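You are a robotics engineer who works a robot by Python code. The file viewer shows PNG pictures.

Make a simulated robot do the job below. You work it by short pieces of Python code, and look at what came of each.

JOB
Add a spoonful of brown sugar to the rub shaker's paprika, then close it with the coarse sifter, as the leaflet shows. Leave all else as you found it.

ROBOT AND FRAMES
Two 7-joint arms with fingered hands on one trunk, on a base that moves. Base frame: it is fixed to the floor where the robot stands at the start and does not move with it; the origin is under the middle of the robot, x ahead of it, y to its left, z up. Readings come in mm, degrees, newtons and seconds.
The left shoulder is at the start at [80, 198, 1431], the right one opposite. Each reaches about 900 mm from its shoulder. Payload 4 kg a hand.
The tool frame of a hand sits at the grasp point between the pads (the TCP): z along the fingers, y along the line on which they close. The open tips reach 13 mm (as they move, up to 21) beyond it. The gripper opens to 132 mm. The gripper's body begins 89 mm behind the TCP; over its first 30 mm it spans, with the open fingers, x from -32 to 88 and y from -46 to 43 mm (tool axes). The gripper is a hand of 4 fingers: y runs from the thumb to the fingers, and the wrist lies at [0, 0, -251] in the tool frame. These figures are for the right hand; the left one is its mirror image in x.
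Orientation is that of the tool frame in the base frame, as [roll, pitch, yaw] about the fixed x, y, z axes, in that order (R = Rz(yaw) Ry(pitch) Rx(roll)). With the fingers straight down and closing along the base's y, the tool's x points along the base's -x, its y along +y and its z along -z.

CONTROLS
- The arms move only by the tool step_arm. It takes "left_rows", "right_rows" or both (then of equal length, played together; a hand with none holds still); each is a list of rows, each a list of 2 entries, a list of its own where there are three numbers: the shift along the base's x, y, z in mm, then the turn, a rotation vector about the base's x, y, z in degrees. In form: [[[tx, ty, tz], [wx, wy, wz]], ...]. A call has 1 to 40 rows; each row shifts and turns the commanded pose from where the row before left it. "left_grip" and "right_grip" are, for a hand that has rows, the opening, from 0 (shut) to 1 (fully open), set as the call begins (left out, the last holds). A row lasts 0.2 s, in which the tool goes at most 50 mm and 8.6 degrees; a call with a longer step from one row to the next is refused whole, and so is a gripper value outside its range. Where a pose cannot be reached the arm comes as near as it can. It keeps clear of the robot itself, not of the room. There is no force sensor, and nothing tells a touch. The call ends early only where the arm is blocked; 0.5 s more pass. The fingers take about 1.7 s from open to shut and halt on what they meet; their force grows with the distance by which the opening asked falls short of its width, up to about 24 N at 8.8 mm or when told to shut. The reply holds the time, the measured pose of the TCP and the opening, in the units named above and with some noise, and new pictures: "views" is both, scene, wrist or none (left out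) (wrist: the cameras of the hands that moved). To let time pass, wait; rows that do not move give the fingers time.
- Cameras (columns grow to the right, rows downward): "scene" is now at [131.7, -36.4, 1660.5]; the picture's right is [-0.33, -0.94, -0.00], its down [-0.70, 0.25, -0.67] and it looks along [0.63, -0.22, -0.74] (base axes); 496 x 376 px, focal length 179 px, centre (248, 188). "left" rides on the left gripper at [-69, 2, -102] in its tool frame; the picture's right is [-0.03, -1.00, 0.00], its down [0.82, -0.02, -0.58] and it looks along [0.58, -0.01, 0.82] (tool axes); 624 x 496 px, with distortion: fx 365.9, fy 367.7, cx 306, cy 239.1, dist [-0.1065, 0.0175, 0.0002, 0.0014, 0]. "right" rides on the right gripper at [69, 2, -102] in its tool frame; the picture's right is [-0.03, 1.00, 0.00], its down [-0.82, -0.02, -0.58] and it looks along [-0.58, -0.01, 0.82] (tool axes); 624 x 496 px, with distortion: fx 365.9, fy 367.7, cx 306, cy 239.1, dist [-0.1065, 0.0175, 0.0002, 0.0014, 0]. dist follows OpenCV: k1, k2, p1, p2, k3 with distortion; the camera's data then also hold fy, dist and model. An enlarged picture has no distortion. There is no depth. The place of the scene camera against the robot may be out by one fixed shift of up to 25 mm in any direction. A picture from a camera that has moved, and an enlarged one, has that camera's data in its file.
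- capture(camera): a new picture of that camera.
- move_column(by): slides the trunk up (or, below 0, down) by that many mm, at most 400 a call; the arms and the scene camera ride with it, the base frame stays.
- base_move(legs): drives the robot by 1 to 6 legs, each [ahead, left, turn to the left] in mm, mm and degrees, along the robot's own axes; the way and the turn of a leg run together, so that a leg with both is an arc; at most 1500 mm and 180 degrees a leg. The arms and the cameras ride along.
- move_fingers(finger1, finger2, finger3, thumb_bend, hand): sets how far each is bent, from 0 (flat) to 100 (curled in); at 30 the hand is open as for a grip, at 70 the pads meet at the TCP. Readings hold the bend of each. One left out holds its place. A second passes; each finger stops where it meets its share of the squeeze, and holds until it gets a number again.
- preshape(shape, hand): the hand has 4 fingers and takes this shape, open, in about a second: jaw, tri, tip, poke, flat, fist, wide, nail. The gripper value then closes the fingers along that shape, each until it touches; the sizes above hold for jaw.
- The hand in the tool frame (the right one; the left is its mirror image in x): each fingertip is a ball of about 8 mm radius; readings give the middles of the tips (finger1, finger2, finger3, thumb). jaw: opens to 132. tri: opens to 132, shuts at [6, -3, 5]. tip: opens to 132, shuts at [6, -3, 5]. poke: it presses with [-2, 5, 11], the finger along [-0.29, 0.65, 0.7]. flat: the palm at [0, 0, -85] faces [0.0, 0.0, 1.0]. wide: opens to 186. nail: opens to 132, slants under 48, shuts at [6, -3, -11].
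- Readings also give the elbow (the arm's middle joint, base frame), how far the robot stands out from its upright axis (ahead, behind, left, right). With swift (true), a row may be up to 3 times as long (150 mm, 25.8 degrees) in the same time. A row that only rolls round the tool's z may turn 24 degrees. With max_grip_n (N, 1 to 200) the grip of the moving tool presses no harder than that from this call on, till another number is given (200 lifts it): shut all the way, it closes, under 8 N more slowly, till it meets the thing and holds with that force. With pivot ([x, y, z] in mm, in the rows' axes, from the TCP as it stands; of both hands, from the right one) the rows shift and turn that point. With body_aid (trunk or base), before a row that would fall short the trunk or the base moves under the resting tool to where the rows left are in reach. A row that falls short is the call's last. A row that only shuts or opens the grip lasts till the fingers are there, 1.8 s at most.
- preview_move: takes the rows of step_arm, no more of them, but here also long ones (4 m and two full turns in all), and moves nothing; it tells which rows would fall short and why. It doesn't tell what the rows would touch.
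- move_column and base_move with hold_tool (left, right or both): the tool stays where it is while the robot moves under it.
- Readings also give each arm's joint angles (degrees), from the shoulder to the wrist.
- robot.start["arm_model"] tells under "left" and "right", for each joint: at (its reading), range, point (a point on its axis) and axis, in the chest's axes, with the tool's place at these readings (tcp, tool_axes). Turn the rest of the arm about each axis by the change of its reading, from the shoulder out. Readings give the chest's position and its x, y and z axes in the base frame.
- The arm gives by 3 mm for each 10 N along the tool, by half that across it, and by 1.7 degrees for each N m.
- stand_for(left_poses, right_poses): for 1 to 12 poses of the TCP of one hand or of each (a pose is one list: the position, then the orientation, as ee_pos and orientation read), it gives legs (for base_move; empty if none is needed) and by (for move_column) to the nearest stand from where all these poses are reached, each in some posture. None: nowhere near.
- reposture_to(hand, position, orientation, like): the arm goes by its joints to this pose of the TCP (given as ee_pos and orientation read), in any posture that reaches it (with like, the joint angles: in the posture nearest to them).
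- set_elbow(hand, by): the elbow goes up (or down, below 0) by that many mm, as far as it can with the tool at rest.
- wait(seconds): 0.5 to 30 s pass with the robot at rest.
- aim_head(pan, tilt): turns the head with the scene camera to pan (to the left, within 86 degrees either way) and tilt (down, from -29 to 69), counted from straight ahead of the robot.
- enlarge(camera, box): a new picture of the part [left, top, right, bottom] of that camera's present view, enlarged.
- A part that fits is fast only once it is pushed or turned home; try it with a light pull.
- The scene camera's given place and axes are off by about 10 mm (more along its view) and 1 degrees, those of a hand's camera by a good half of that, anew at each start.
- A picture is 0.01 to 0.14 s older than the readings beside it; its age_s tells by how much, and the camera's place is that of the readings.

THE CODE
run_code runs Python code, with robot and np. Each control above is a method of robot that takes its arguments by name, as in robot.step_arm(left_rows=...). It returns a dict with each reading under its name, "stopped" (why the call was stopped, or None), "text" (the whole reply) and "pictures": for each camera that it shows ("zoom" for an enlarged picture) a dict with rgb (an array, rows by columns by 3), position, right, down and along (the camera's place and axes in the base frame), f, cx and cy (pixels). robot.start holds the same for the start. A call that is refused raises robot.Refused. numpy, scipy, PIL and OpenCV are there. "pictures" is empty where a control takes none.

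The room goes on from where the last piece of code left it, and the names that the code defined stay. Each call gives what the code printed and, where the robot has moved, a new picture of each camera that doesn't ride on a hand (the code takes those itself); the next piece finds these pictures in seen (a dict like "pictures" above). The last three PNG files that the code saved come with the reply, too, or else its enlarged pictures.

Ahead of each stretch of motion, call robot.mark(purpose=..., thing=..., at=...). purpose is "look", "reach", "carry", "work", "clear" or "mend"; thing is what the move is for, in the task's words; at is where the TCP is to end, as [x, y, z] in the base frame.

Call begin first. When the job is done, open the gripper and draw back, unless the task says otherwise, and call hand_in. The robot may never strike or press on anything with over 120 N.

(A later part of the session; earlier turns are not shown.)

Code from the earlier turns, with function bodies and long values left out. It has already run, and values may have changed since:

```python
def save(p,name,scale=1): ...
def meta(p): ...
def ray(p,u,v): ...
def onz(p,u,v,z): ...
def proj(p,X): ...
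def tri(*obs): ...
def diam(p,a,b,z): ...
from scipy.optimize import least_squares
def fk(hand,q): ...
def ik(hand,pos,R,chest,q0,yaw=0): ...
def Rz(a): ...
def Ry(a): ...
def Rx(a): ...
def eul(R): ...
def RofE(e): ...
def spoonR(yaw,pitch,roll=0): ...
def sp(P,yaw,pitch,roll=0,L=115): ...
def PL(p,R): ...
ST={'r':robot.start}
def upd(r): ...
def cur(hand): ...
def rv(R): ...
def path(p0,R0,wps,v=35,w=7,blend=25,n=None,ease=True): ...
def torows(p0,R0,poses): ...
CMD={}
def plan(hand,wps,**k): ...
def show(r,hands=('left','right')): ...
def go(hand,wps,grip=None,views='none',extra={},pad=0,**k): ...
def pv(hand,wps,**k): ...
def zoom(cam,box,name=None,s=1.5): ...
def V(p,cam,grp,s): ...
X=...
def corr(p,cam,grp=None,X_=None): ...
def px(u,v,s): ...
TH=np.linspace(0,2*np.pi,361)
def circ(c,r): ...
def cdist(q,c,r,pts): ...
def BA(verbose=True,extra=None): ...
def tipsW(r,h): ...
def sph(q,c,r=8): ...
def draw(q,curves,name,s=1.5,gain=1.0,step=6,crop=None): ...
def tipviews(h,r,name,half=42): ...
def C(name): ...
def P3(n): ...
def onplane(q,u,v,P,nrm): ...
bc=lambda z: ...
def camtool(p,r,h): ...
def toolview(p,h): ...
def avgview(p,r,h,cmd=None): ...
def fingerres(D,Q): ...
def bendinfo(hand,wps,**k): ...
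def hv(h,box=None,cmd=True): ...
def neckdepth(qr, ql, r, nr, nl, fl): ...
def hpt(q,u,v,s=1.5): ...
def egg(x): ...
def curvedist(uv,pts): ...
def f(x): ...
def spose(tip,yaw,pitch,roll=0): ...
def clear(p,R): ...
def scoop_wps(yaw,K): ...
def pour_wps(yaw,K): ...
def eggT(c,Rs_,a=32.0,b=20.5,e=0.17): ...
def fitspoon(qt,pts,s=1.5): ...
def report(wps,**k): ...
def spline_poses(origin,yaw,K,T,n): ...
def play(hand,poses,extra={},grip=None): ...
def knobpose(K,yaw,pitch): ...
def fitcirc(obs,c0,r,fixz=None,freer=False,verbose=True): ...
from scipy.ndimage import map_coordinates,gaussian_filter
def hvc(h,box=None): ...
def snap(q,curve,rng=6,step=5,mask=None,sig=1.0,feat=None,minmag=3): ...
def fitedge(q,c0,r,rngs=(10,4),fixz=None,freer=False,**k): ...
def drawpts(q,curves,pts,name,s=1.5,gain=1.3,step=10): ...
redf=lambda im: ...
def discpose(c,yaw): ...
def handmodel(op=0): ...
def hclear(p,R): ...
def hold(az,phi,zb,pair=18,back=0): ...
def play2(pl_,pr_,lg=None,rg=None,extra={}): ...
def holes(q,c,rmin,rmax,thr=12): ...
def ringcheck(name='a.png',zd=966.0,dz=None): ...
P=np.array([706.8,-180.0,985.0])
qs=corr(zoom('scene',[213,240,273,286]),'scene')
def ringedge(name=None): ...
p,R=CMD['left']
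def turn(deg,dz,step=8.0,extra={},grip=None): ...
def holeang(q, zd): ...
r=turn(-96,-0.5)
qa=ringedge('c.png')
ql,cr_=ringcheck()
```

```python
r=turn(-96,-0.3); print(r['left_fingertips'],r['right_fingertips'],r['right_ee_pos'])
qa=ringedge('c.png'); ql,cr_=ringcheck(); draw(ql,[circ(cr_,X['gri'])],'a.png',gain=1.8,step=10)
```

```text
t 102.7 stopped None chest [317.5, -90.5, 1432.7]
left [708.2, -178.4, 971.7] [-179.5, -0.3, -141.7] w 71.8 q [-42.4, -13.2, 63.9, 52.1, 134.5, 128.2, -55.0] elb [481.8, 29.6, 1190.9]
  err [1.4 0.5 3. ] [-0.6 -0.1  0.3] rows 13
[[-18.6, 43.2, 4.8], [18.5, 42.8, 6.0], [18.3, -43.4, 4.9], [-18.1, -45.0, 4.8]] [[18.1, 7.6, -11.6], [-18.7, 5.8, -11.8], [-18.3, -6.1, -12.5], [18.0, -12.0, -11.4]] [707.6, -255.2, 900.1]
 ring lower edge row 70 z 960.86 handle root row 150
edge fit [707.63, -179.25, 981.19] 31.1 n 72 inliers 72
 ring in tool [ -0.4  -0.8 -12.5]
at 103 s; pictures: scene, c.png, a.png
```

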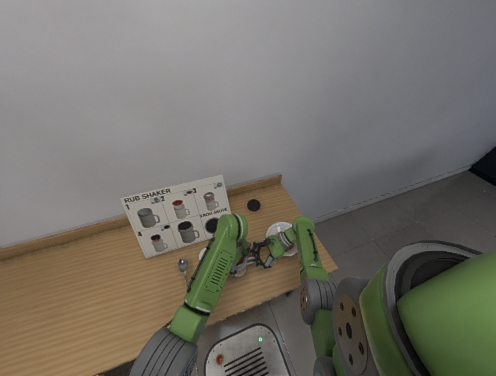

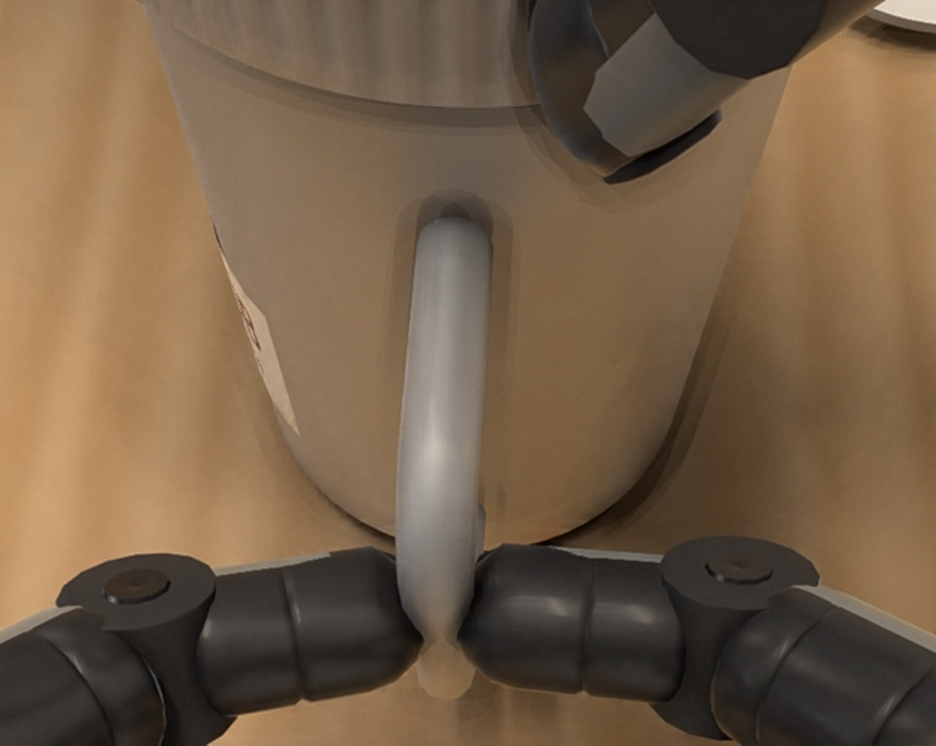

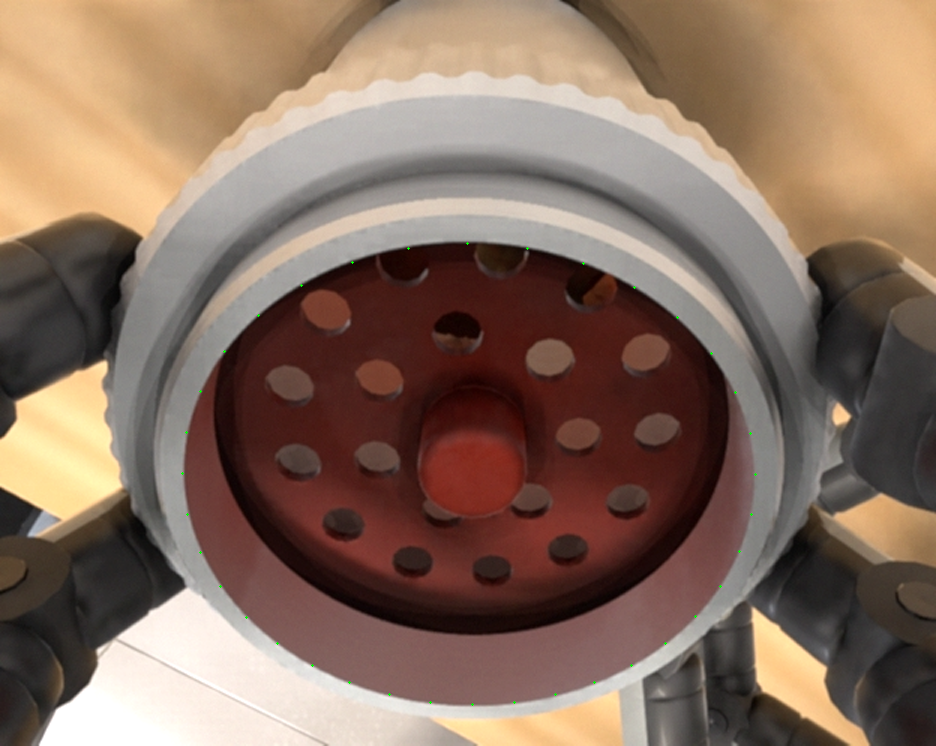

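```python
def gap(ql,cr_):
    """height of the neck's top over the sifter, from the holes' pattern (rings of 7 and 13)"""
    im=np.asarray(ql['rgb']).astype(float); red=gaussian_filter((im[...,0]-im[...,2])/(im.sum(2)+20),1.0)
    best=[]
    c,pts=fitedge(ql,cr_-[0,0,8],6.6,rngs=(14,6,3),fixz=None,mask=lambda i,uv:True,minmag=0.8)
    return c
p,R=CMD['left']; CMD['left']=(p,R)
r=turn(-104,-0.5); print(r['left_fingertips'],r['right_fingertips'],r['right_ee_pos'])
qa=ringedge('c.png'); ql,cr_=ringcheck(); draw(ql,[circ(cr_,X['gri'])],'a.png',gain=1.8,step=10)
```

```text
t 106.0 stopped None chest [317.6, -89.9, 1432.5]
left [709.3, -177.6, 971.1] [-180.0, 0.3, 114.3] w 71.5 q [-42.4, -17.0, 76.2, 38.6, 139.0, 120.4, -154.5] elb [478.8, 33.3, 1218.9]
  err [1.7 1.8 2.9] [-0.3 -0.1  0.3] rows 14
[[-18.6, 43.2, 4.8], [18.5, 42.8, 6.0], [18.3, -43.4, 4.9], [-18.1, -45.0, 4.8]] [[18.1, 7.6, -11.6], [-18.7, 5.8, -11.8], [-18.3, -6.1, -12.5], [18.0, -12.0, -11.4]] [706.0, -256.2, 901.0]
 ring lower edge row 80 z 959.35 handle root row 149
edge fit [706.89, -179.07, 979.57] 31.1 n 72 inliers 71
 ring in tool [  0.6  -0.5 -11.4]
at 106 s; pictures: scene, c.png, a.png
```

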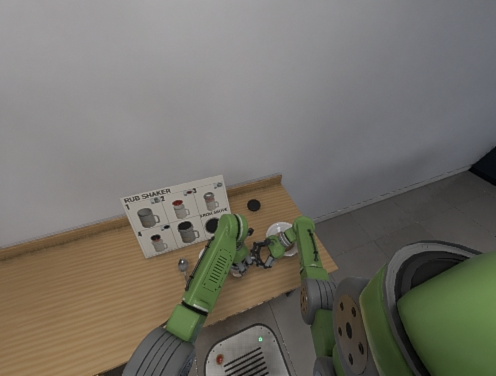

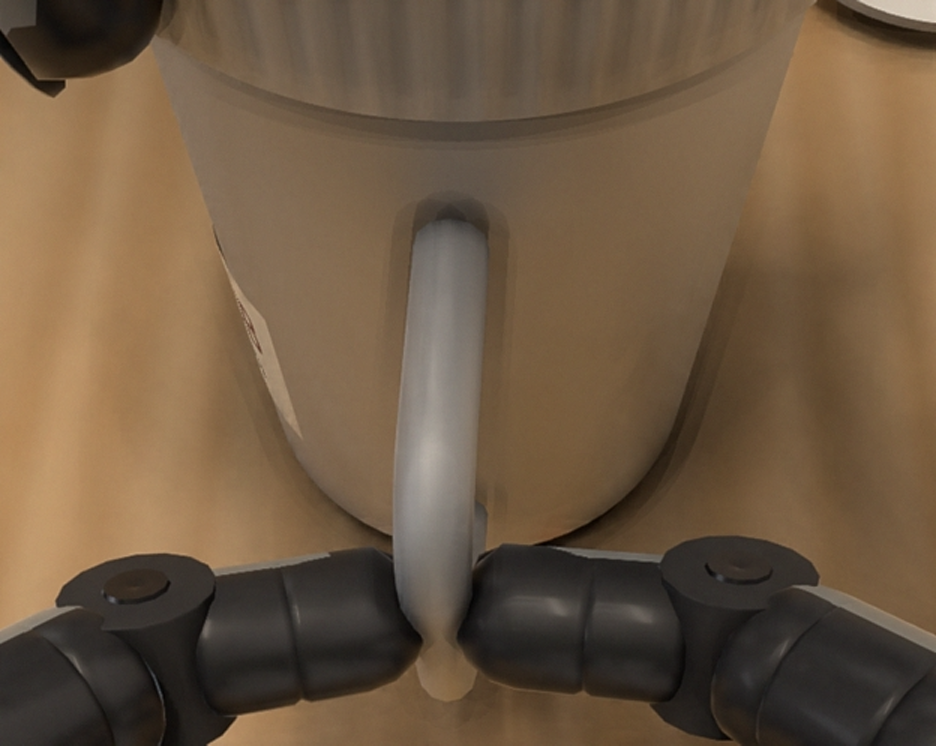

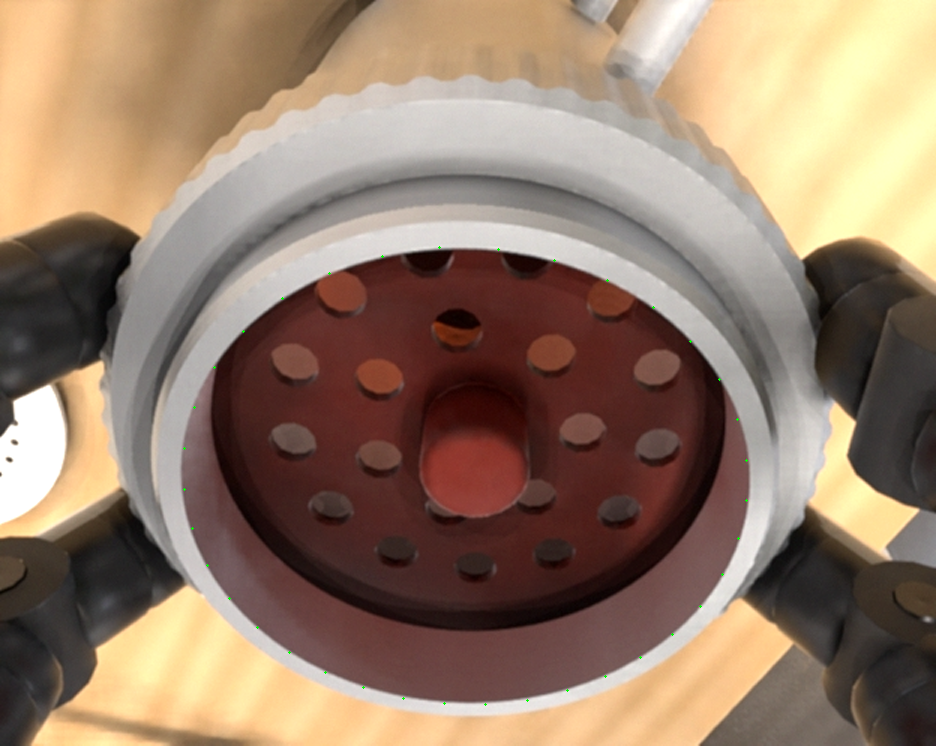

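```python
p,R=CMD['left']
robot.mark(purpose='work',thing='ring (take a new grip to screw on)',at=[707.6,-179.4,971])
p2=p+[0,0,2.6]
angs=np.cumsum([8,16]+[22.5]*12+[14,6]); print(angs[-1])
poses=[(p+[0,0,1.3],R),(p2,R),(p2,R)]+[(p2,Rz(a)@R) for a in angs]
t=robot.preview_move(left_rows=torows(p,R,poses))['text']; print(t[:300])
if 'every row' in t:
    r=play('left',poses,grip=0.73); print(r['left_fingertips'])
    qa=ringedge('c.png'); ql,cr_=ringcheck(); draw(ql,[circ(cr_,X['gri'])],'a.png',gain=1.8,step=10)
```

```text
314.0
every row is in reach
left fingertips at the last pose, as now bent (base frame): [[742.0, -211.0, 967.0], [754.0, -177.0, 967.0], [674.0, -146.0, 967.0], [660.0, -179.0, 967.0]]
t 110.2 stopped None chest [317.7, -90.1, 1432.4]
left [708.8, -177.4, 971.1] [-180.0, 0.0, 68.2] w 96.5 q [-42.5, 1.5, 31.3, 79.1, 121.4, 146.1, 142.1] elb [488.3, 21.4, 1142.8]
  err [1.2 2.  0.3] [0.  0.  0.2] rows 19
[[-18.2, 56.2, 5.1], [17.9, 57.0, 5.4], [17.7, -55.4, 5.2], [-19.5, -56.4, 5.0]]
 ring lower edge row 79 z 959.5 handle root row 151
edge fit [706.82, -180.36, 984.19] 31.1 n 38 inliers 31
 ring in tool [ -1.2  -0.4 -13.4]
at 110 s; pictures: scene, c.png, a.png
```

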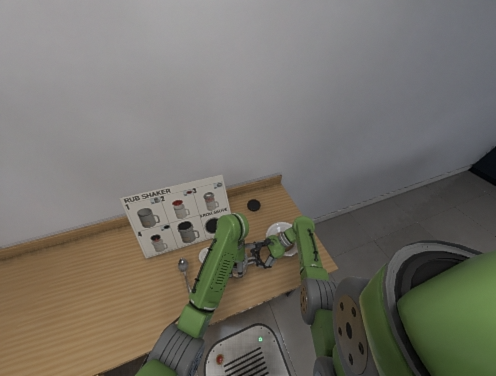

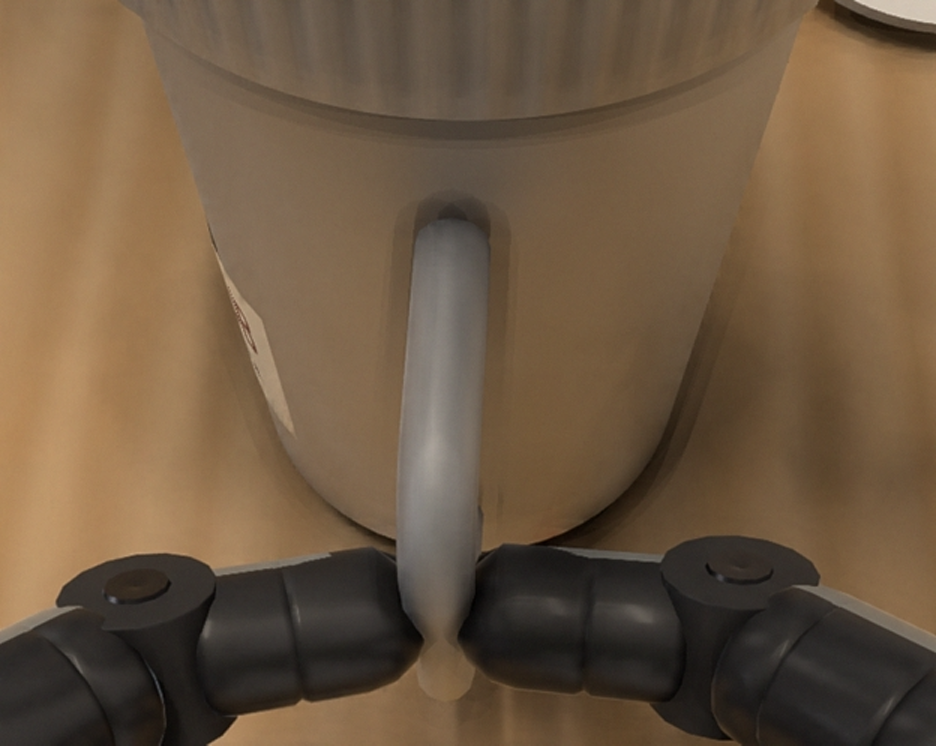

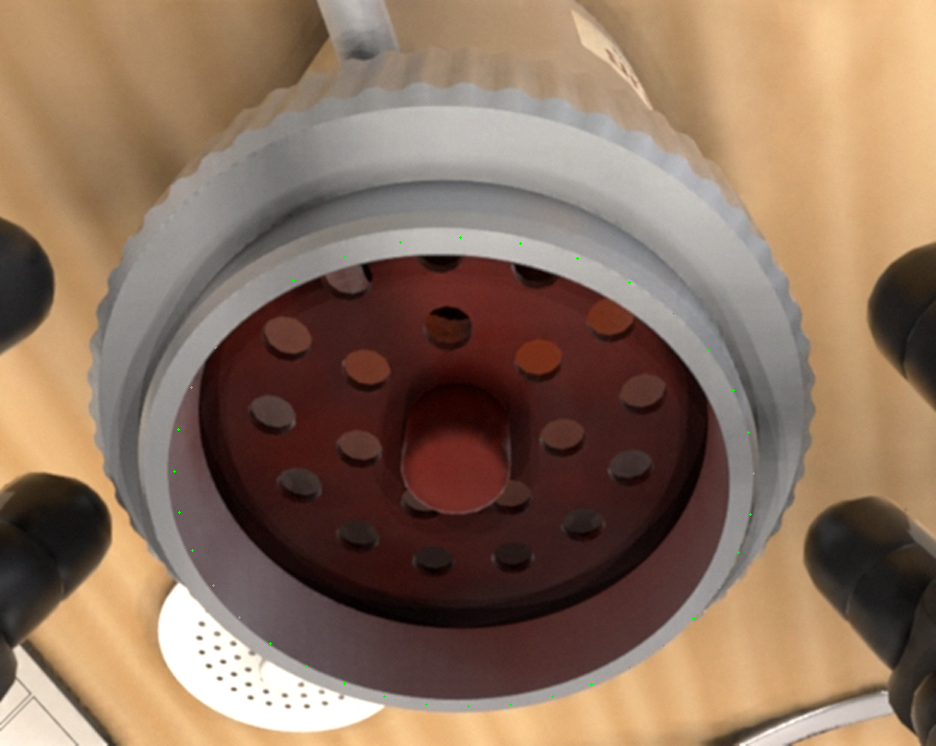

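```python
c0=fitcirc([(ql,[(168,465),(729,480),(445,254),(470,699)],1.5)],cr_,31.1)
c1,_=fitedge(ql,c0,31.1,rngs=(4,2)); p,R=CMD['left']; d=c1-(p+R@np.array([0.2,-0.6,-11.5])); print('shift',d)
P=p+d
r=play('left',[(p+d*0.6,R),(P,R)]+[(P,R)]*3,grip=0,extra=dict(max_grip_n=14)); print(r['left_fingertips'])
qa=ringedge(); ql,cr_=ringcheck()
robot.mark(purpose='work',thing='ring (screw it down)',at=[float(x) for x in P+[0,0,-3]])
r=turn(-120,-1.8); print(r['left_fingertips'],r['right_fingertips'],r['right_ee_pos'])
qa=ringedge('c.png'); ql,cr_=ringcheck(); draw(ql,[circ(cr_,X['gri'])],'a.png',gain=1.8,step=10)
```

```text
circle [709.39, -178.55, 981.19] 31.1 rms 0.19
edge fit [709.42, -178.42, 980.95] 31.1 n 68 inliers 64
shift [ 2.3  0.6 -1.4]
t 111.7 stopped None chest [317.7, -90.1, 1432.4]
left [710.4, -178.7, 971.8] [-179.9, 0.0, 68.0] w 74.7 q [-42.3, 1.7, 31.1, 79.0, 121.6, 145.8, 141.8] elb [488.2, 24.1, 1143.8]
  err [0.5 0.1 2.4] [0.  0.1 0. ] rows 5
[[-18.1, 44.9, 5.8], [18.3, 43.8, 5.5], [18.2, -44.2, 4.5], [-19.6, -46.0, 5.4]]
 ring lower edge row 79 z 959.5 handle root row 151
edge fit [710.23, -178.67, 980.38] 31.1 n 72 inliers 68
 ring in tool [  0.3   0.2 -10.9]
t 115.5 stopped None chest [317.5, -90.1, 1432.4]
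left [709.2, -177.9, 969.9] [179.7, -0.1, -51.9] w 71.3 q [-42.3, -7.1, 50.3, 63.6, 129.5, 135.6, 29.7] elb [483.1, 27.6, 1166.1]
  err [0.4 0.7 2.3] [-0.3  0.2  0.1] rows 16
[[-18.4, 43.5, 4.8], [17.8, 42.3, 5.1], [17.6, -43.5, 4.6], [-19.2, -44.6, 5.1]] [[18.1, 7.6, -11.6], [-18.7, 5.8, -11.8], [-18.3, -6.1, -12.5], [18.0, -12.0, -11.4]] [705.8, -254.9, 901.6]
 ring lower edge row 81 z 959.25 handle root row 140
edge fit [708.3, -178.1, 979.69] 31.1 n 72 inliers 72
 ring in tool [ -0.7   0.1 -12. ]
at 115 s; pictures: scene, c.png, a.png
```

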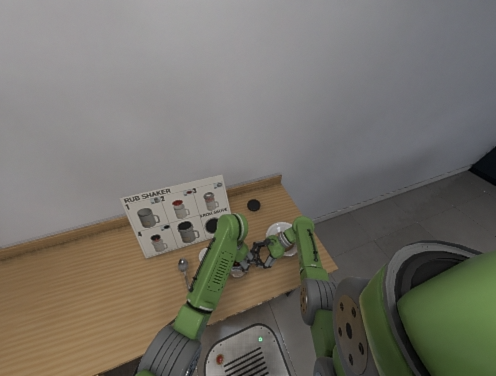

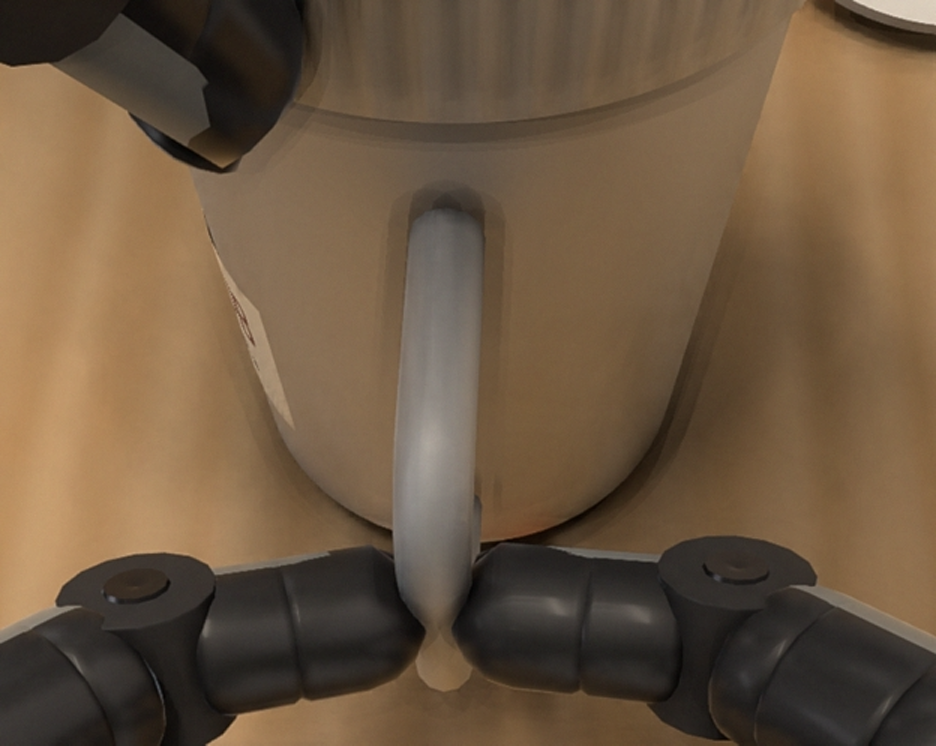

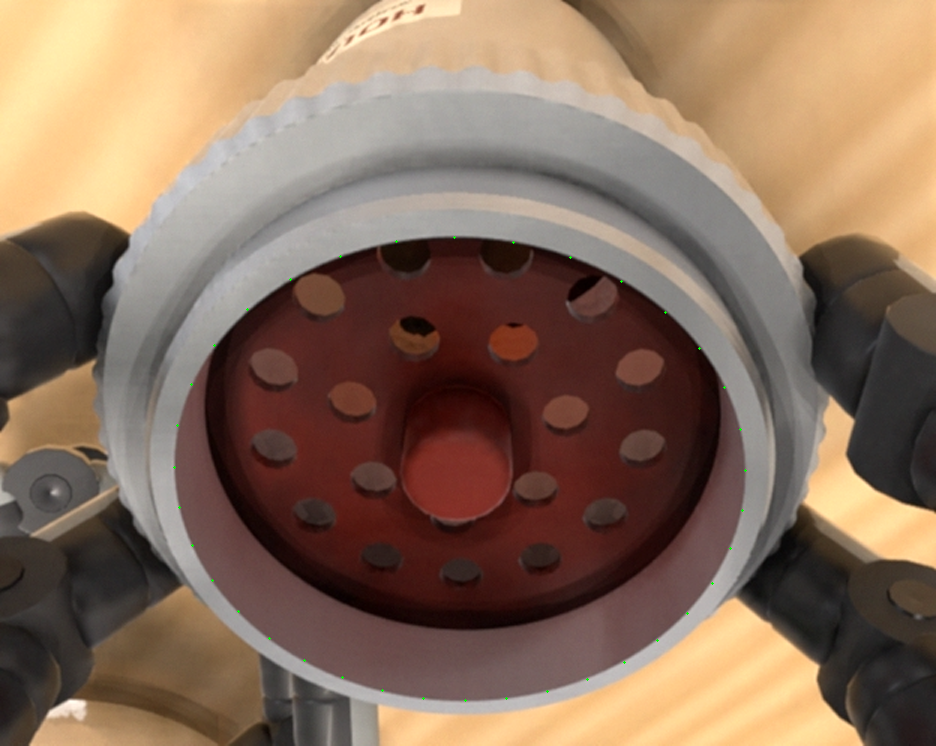

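```python
def turn(deg,dz,step=8.0,extra={},grip=None,dxy=(0,0),ecc=(-0.2,0.0)):
    p,R=CMD['left']; piv=p+R@np.array([ecc[0],ecc[1],0]); n=int(np.ceil(abs(deg)/step))+1
    wt=np.ones(n); wt[0]=wt[-1]=0.5; s=np.cumsum(wt)/wt.sum()
    poses=[(piv+Rz(deg*t)@(p-piv)+np.array([dxy[0],dxy[1],dz])*t,Rz(deg*t)@R) for t in s]
    return play('left',poses,extra=extra,grip=grip)
r=turn(-90,-0.5,dxy=(-0.8,-1.3)); print(r['left_fingertips'],r['right_fingertips'],r['right_ee_pos'])
qa=ringedge('c.png'); ql,cr_=ringcheck(); draw(ql,[circ(cr_,X['gri'])],'a.png',gain=1.8,step=10)
```

```text
t 118.6 stopped None chest [317.8, -90.0, 1432.4]
left [707.7, -177.7, 969.6] [-179.7, -0.2, -142.0] w 71.3 q [-42.6, -12.4, 62.4, 53.0, 134.0, 128.7, -55.4] elb [479.2, 29.0, 1188.3]
  err [-0.   2.2  2.5] [-0.4 -0.   0. ] rows 13
[[-18.4, 43.5, 4.8], [17.8, 42.3, 5.1], [17.6, -43.5, 4.6], [-19.2, -44.6, 5.1]] [[18.1, 7.0, -10.0], [-17.3, 5.9, -10.4], [-18.3, -6.1, -12.5], [17.4, -11.6, -9.7]] [706.2, -257.1, 899.9]
 ring lower edge row 82 z 959.1 handle root row 142
edge fit [708.06, -179.49, 978.78] 31.1 n 72 inliers 72
 ring in tool [ -0.5   0.1 -11.6]
at 119 s; pictures: scene, c.png, a.png
```

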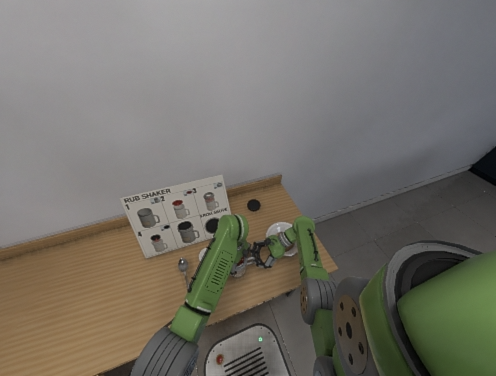

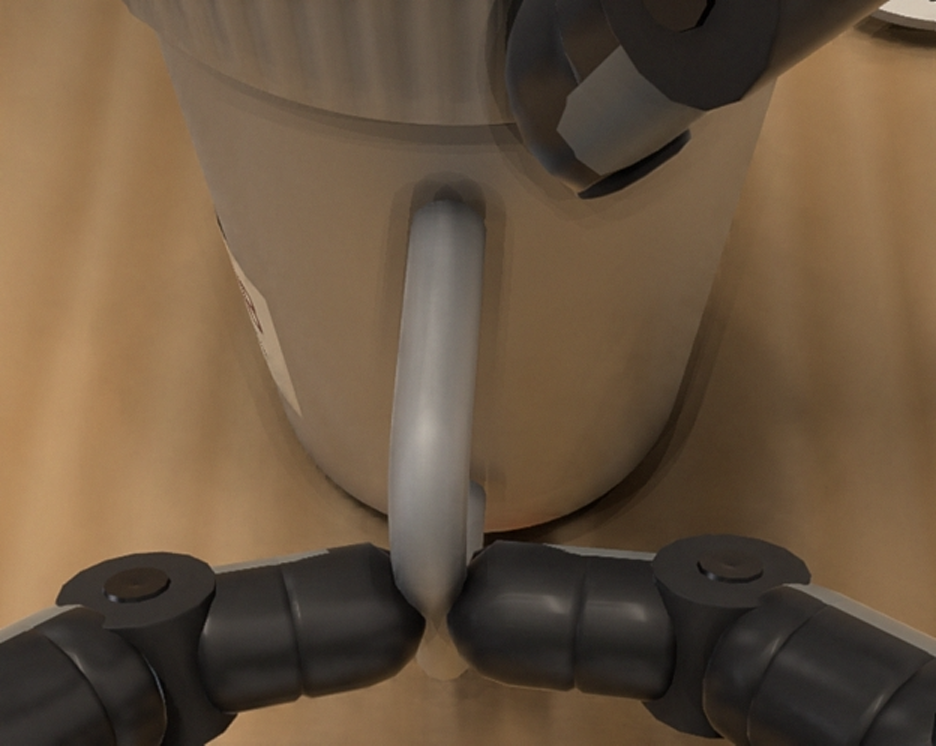

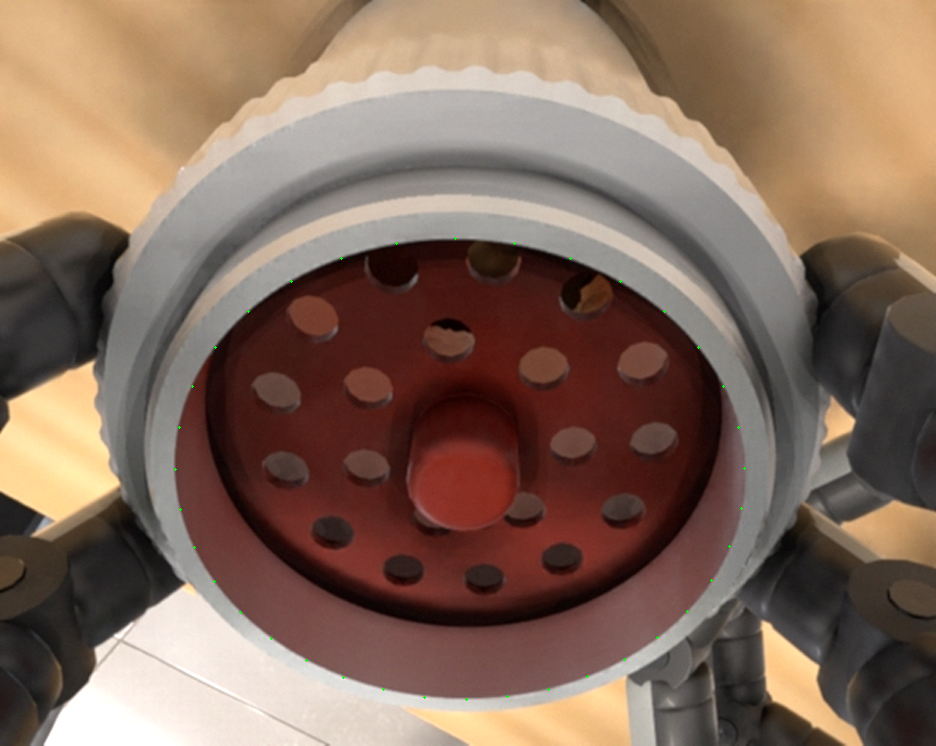

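```python
p,R=CMD['right']
robot.mark(purpose='mend',thing="rub shaker's handle (grip it deeper)",at=[float(x) for x in p+[0,4.5,0]])
r=play('right',[(p,R),(p+[-0.3,2.5,-0.3],R),(p+[-0.6,4.8,-0.5],R)],grip=0.12)
p,R=CMD['right']
r=play('right',[(p,R)]*3,grip=0,extra=dict(max_grip_n=10)); print(r['right_fingertips'])
qa=ringedge('c.png')
qs=corr(zoom('scene',[223,240,283,286]),'scene'); draw(qs,[],'b.png',s=2,gain=1.2,step=12)
```

```text
t 121.2 stopped None chest [317.7, -89.9, 1432.4]
right [706.0, -251.2, 897.3] [179.8, -52.0, 90.1] w 15.9 q [27.6, -25.8, 71.6, 24.6, 86.3, -121.0, 8.7] elb [460.8, -319.1, 1192.9]
  err [ 1.6 -0.6 -3.2] [ 0.  -0.1 -0.1] rows 3
t 123.1 stopped None chest [317.6, -89.8, 1432.4]
right [705.8, -250.9, 897.2] [179.8, -52.0, 90.1] w 1.5 q [27.6, -25.9, 71.6, 24.6, 86.2, -120.9, 8.7] elb [458.9, -320.3, 1190.6]
  err [ 1.4 -0.3 -3.3] [ 0.  -0.1 -0.1] rows 3
[[18.0, 7.7, -11.5], [-18.4, 6.2, -11.2], [-17.9, -5.7, -11.1], [17.2, -10.6, -10.3]]
 ring lower edge row 115 z 958.37 handle root row 174
at 123 s; pictures: scene, c.png, b.png
```

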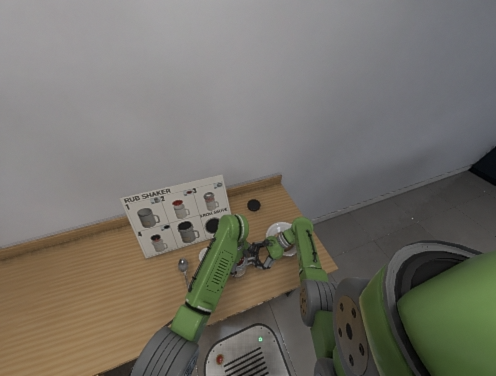

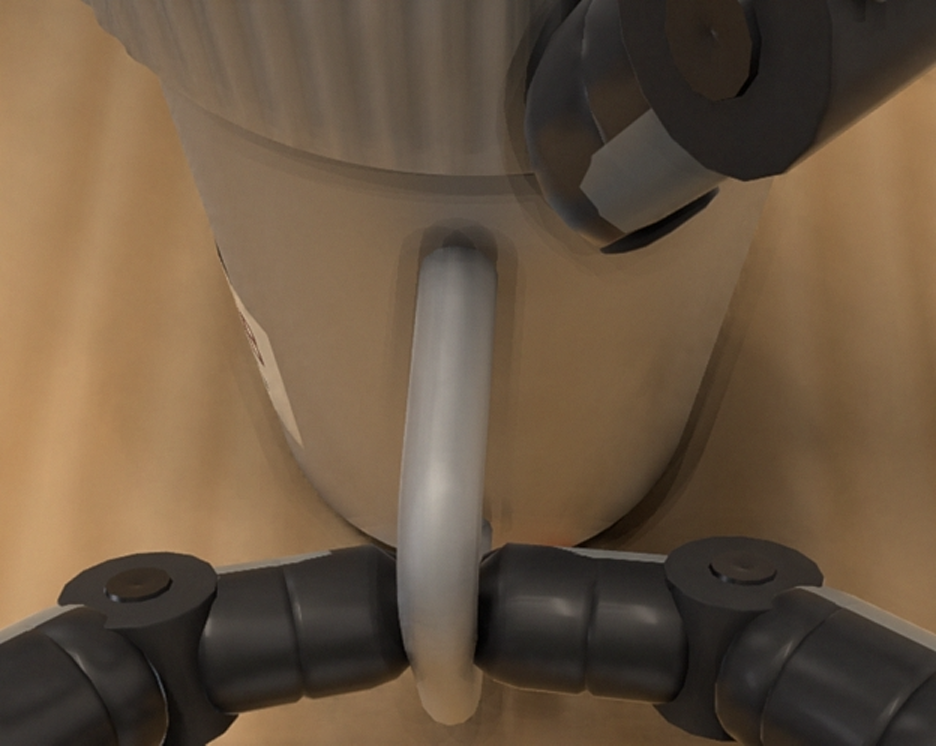

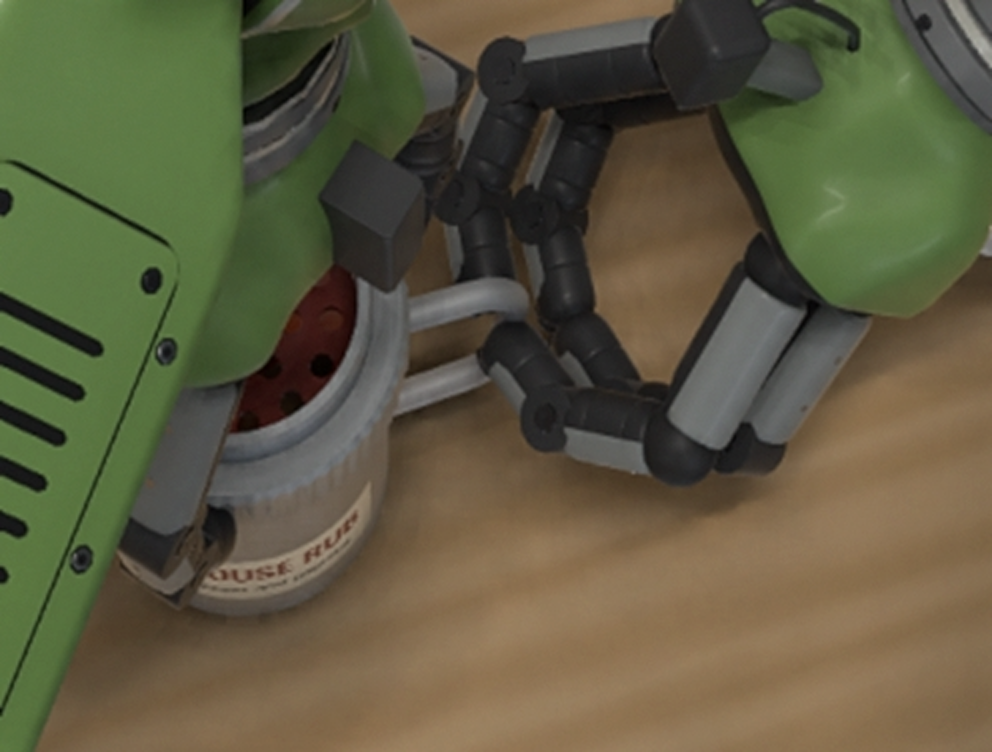

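```python
def handlecol():
    qa=hvc('right',[150,0,470,254]); im=gaussian_filter(np.asarray(qa['rgb']).astype(float),(1,1,0)); b=(im[...,2]/im.sum(2))[300:340].mean(0)
    w=np.where(b[230:360]>(b[230:360].max()+b[230:360].min())/2)[0]+230; return w.mean(),qa
h0,_=handlecol(); print('handle col',h0)
robot.mark(purpose='work',thing='ring (screw it tight)',at=[707.7,-179.9,966.5])
for k in range(2):
    r=turn(-50,-0.3); h1,qa=handlecol(); print('handle col',h1,r['right_fingertips'],r['right_ee_pos'],r['left_fingertips']); ringedge()
    if abs(h1-h0)>12: break
draw(qa,[],'c.png',gain=1.5); ql,cr_=ringcheck(); draw(ql,[circ(cr_,X['gri'])],'a.png',gain=1.8,step=10)
```

```text
handle col 293.5
t 125.2 stopped None chest [317.8, -90.0, 1432.4]
left [709.2, -178.7, 969.1] [179.8, -0.1, 168.2] w 71.9 q [-42.7, -14.0, 68.3, 46.0, 136.0, 124.9, -102.9] elb [481.8, 27.7, 1202.3]
  err [1.5 1.  2.3] [0.2 0.1 0.2] rows 8
handle col 293.0 [[18.1, 7.7, -10.0], [-18.4, 6.2, -11.2], [-17.7, -5.7, -13.1], [18.4, -10.2, -10.6]] [705.9, -251.1, 897.3] [[-18.4, 43.5, 4.8], [17.8, 42.3, 5.1], [17.6, -43.5, 4.6], [-19.2, -44.6, 5.1]]
 ring lower edge row 122 z 957.29 handle root row 136
t 127.3 stopped None chest [317.7, -90.0, 1432.4]
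left [709.5, -178.5, 968.5] [179.7, 0.1, 118.1] w 71.9 q [-42.7, -16.4, 75.6, 38.2, 138.9, 119.9, -150.0] elb [479.1, 30.1, 1217.7]
  err [1.7 1.1 2. ] [ 0.1 -0.3  0.1] rows 8
handle col 294.5 [[18.1, 7.7, -10.0], [-18.4, 6.2, -11.2], [-17.7, -5.7, -13.1], [18.4, -10.2, -10.6]] [705.9, -250.8, 897.3] [[-18.4, 43.5, 4.8], [17.8, 42.3, 5.1], [17.6, -43.5, 4.6], [-19.2, -44.6, 5.1]]
 ring lower edge row 20 z 970.82 handle root row 148
edge fit [707.85, -179.9, 977.73] 31.1 n 72 inliers 72
 ring in tool [ -0.3  -0.1 -11.2]
at 127 s; pictures: scene, c.png, a.png
```

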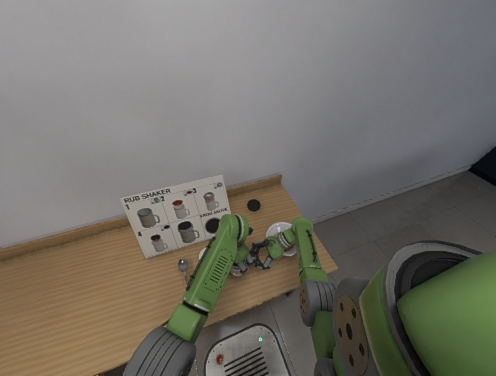

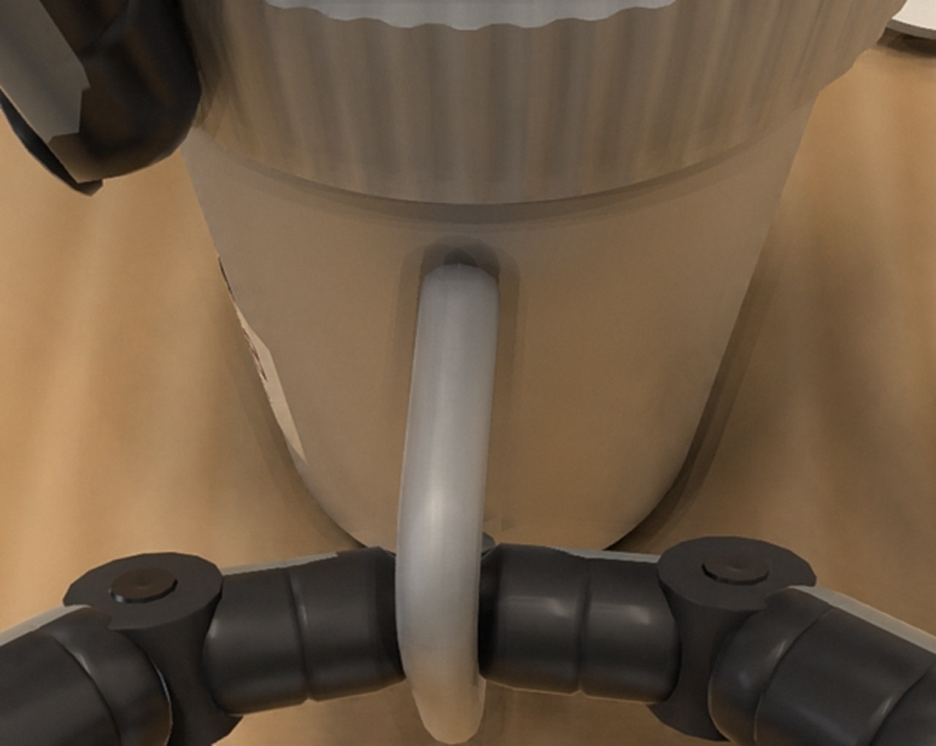

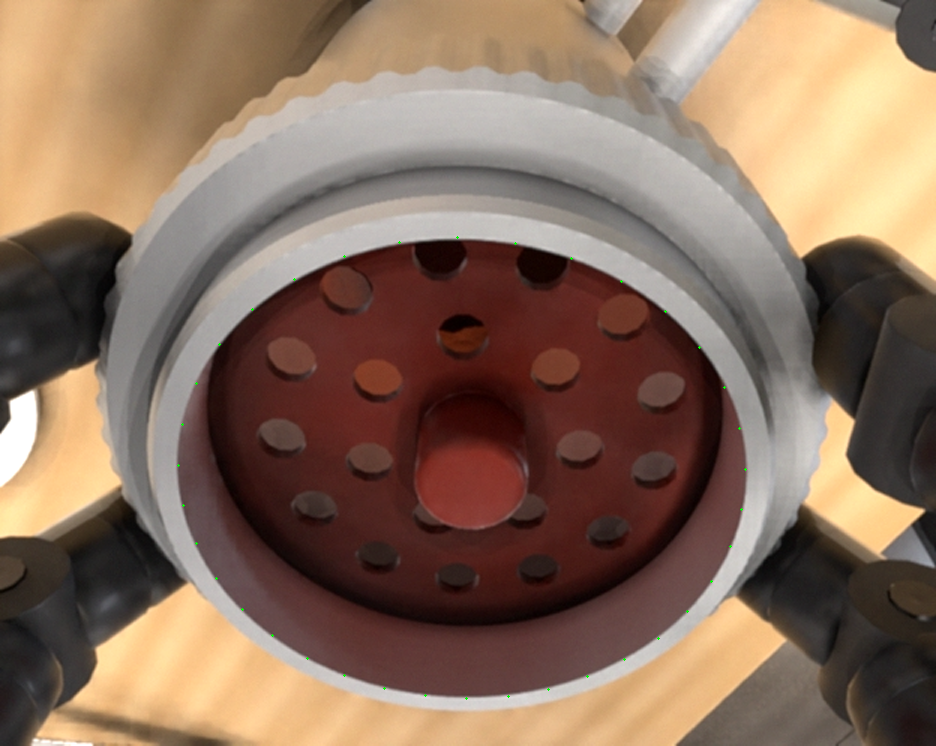

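```python
p,R=CMD['left']
robot.mark(purpose='work',thing='ring (take a new grip to screw on)',at=[float(x) for x in p+[0,0,2]])
p2=p+[0,0,1.8]
angs=np.cumsum([8,16]+[22.5]*8+[14,6]); print(angs[-1])
poses=[(p+[0,0,1.0],R),(p2,R),(p2,R)]+[(p2,Rz(a)@R) for a in angs]
r=play('left',poses,grip=0.73); print(r['left_fingertips'])
p,R=CMD['left']; ql=hvc('left',[150,60,440,340])
best=[]
c1,pts=fitedge(ql,p+R@np.array([0,0,-10.5]),31.1,rngs=(14,8,3),mask=lambda i,uv:uv[1]<330 or abs(uv[0]-310)>60); drawpts(ql,[circ(c1,31.1)],[],'a.png',gain=1.8); print(R.T@(c1-p))
qa=hvc('right',[150,0,470,254]); draw(qa,[],'c.png',gain=1.5)
```

```text
224.0
t 130.8 stopped None chest [317.5, -89.9, 1432.4]
left [707.8, -178.5, 971.8] [-179.8, 0.3, -17.5] w 96.6 q [-42.6, -4.3, 44.7, 68.2, 126.2, 139.7, 61.3] elb [486.3, 27.1, 1159.9]
  err [-0.   1.1  3.5] [0.3 0.2 0.5] rows 15
[[-18.4, 55.3, 4.3], [18.1, 57.4, 4.7], [17.8, -55.7, 5.7], [-18.1, -56.0, 5.1]]
edge fit [707.66, -180.37, 976.93] 31.1 n 30 inliers 23
[ 0.1  0.8 -8.6]
at 131 s; pictures: scene, a.png, c.png
```

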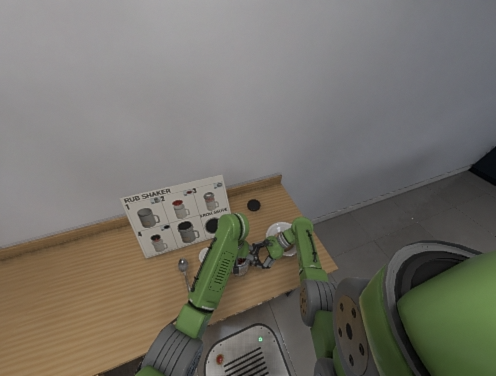

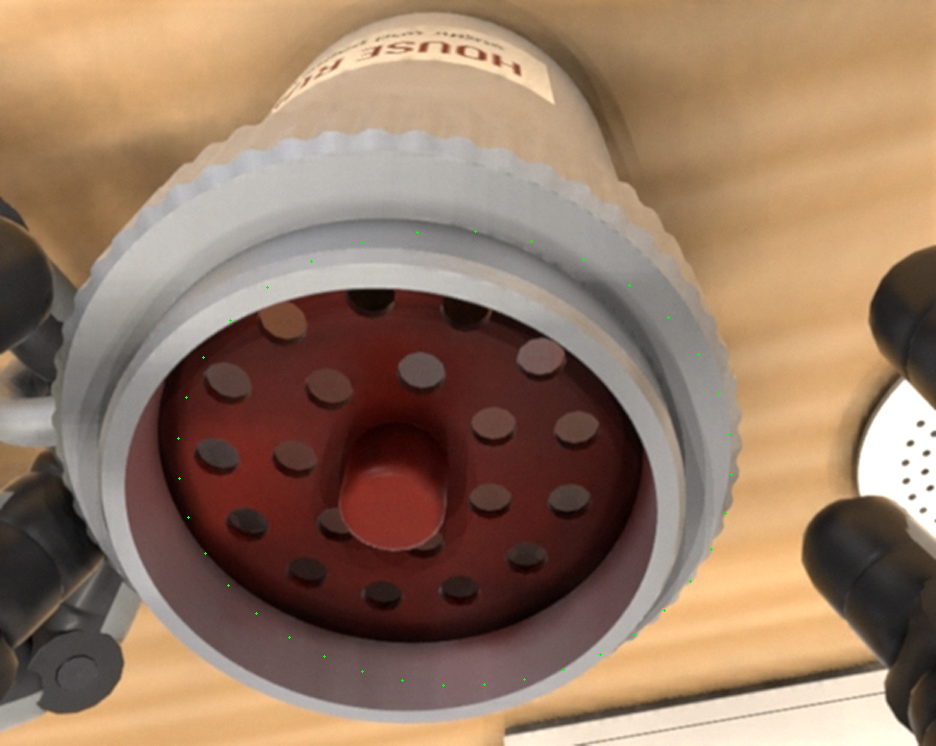

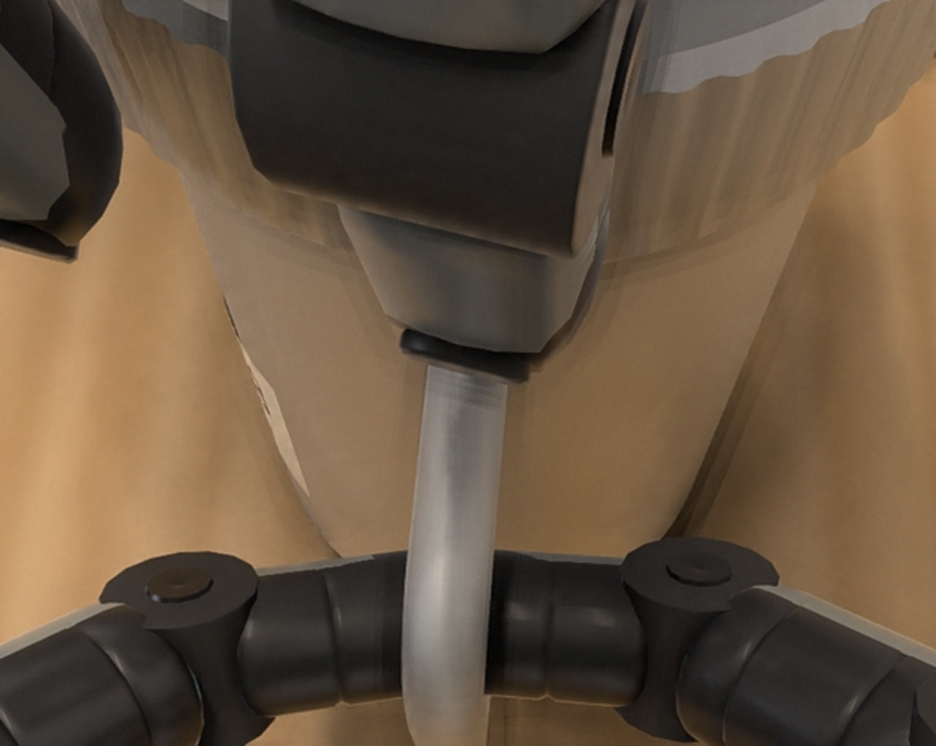

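```python
def circ3(c,n,r):
    n=np.array(n,float)/np.linalg.norm(n); a=np.cross([0,1,0],n); a/=np.linalg.norm(a); b=np.cross(n,a)
    return np.array(c)+r*(np.outer(np.cos(TH),a)+np.outer(np.sin(TH),b))
def fitmug(q,neck_pts,base_pts,x0,s=1.5,Hh=119.5):
    def f(x):
        n=np.array([x[3],x[4],100.]); n/=np.linalg.norm(n)
        return np.r_[curvedist(proj(q,circ3(x[:3],n,31.1)),neck_pts),curvedist(proj(q,circ3(x[:3]-Hh*n,n,36.5)),base_pts)*0.7]
    s_=least_squares(f,list(x0)+[0,0],loss='soft_l1'); x=s_.x; n=np.array([x[3],x[4],100.]); n/=np.linalg.norm(n)
    print('top',x[:3],'lean deg',np.degrees(x[3:5]/100),'base',x[:3]-Hh*n,'cost',s_.cost); return x[:3],n
c0=fitcirc([(ql,[(125,475),(655,495),(400,288),(400,711)],1.5)],[708,-187,977],31.1)
pts=snap(ql,circ(c0,31.1),5)
top,nn=fitmug(ql,pts,[np.array(px(*p_,1.5)) for p_ in [(432,13),(370,21),(320,50),(500,25),(550,60)]],c0)
drawpts(ql,[circ3(top,nn,31.1),circ3(top-119.5*nn,nn,36.5)],[],'a.png',gain=1.8)
qa=hvc('right'); draw(qa,[],'c.png',gain=1.5); print(ST['r']['right_fingertips'],ST['r']['right_ee_pos'],CMD['left'][0])
qs=corr(zoom('scene',[223,240,283,286]),'scene'); draw(qs,[],'b.png',s=2,gain=1.2,step=12)
```

```text
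circle [711.72, -189.39, 975.71] 31.1 rms 0.04
top [ 711.6 -189.3  976. ] lean deg [ 0.6 -0.1] base [ 710.3 -189.1  856.5] cost 12.413441316786098
[[18.1, 4.1, -12.3], [-18.4, 6.2, -11.2], [-18.0, -4.4, -10.3], [19.1, -7.0, -12.4]] [705.8, -251.1, 897.3] [ 707.8 -179.6  968.3]
at 131 s; pictures: a.png, c.png, b.png
```

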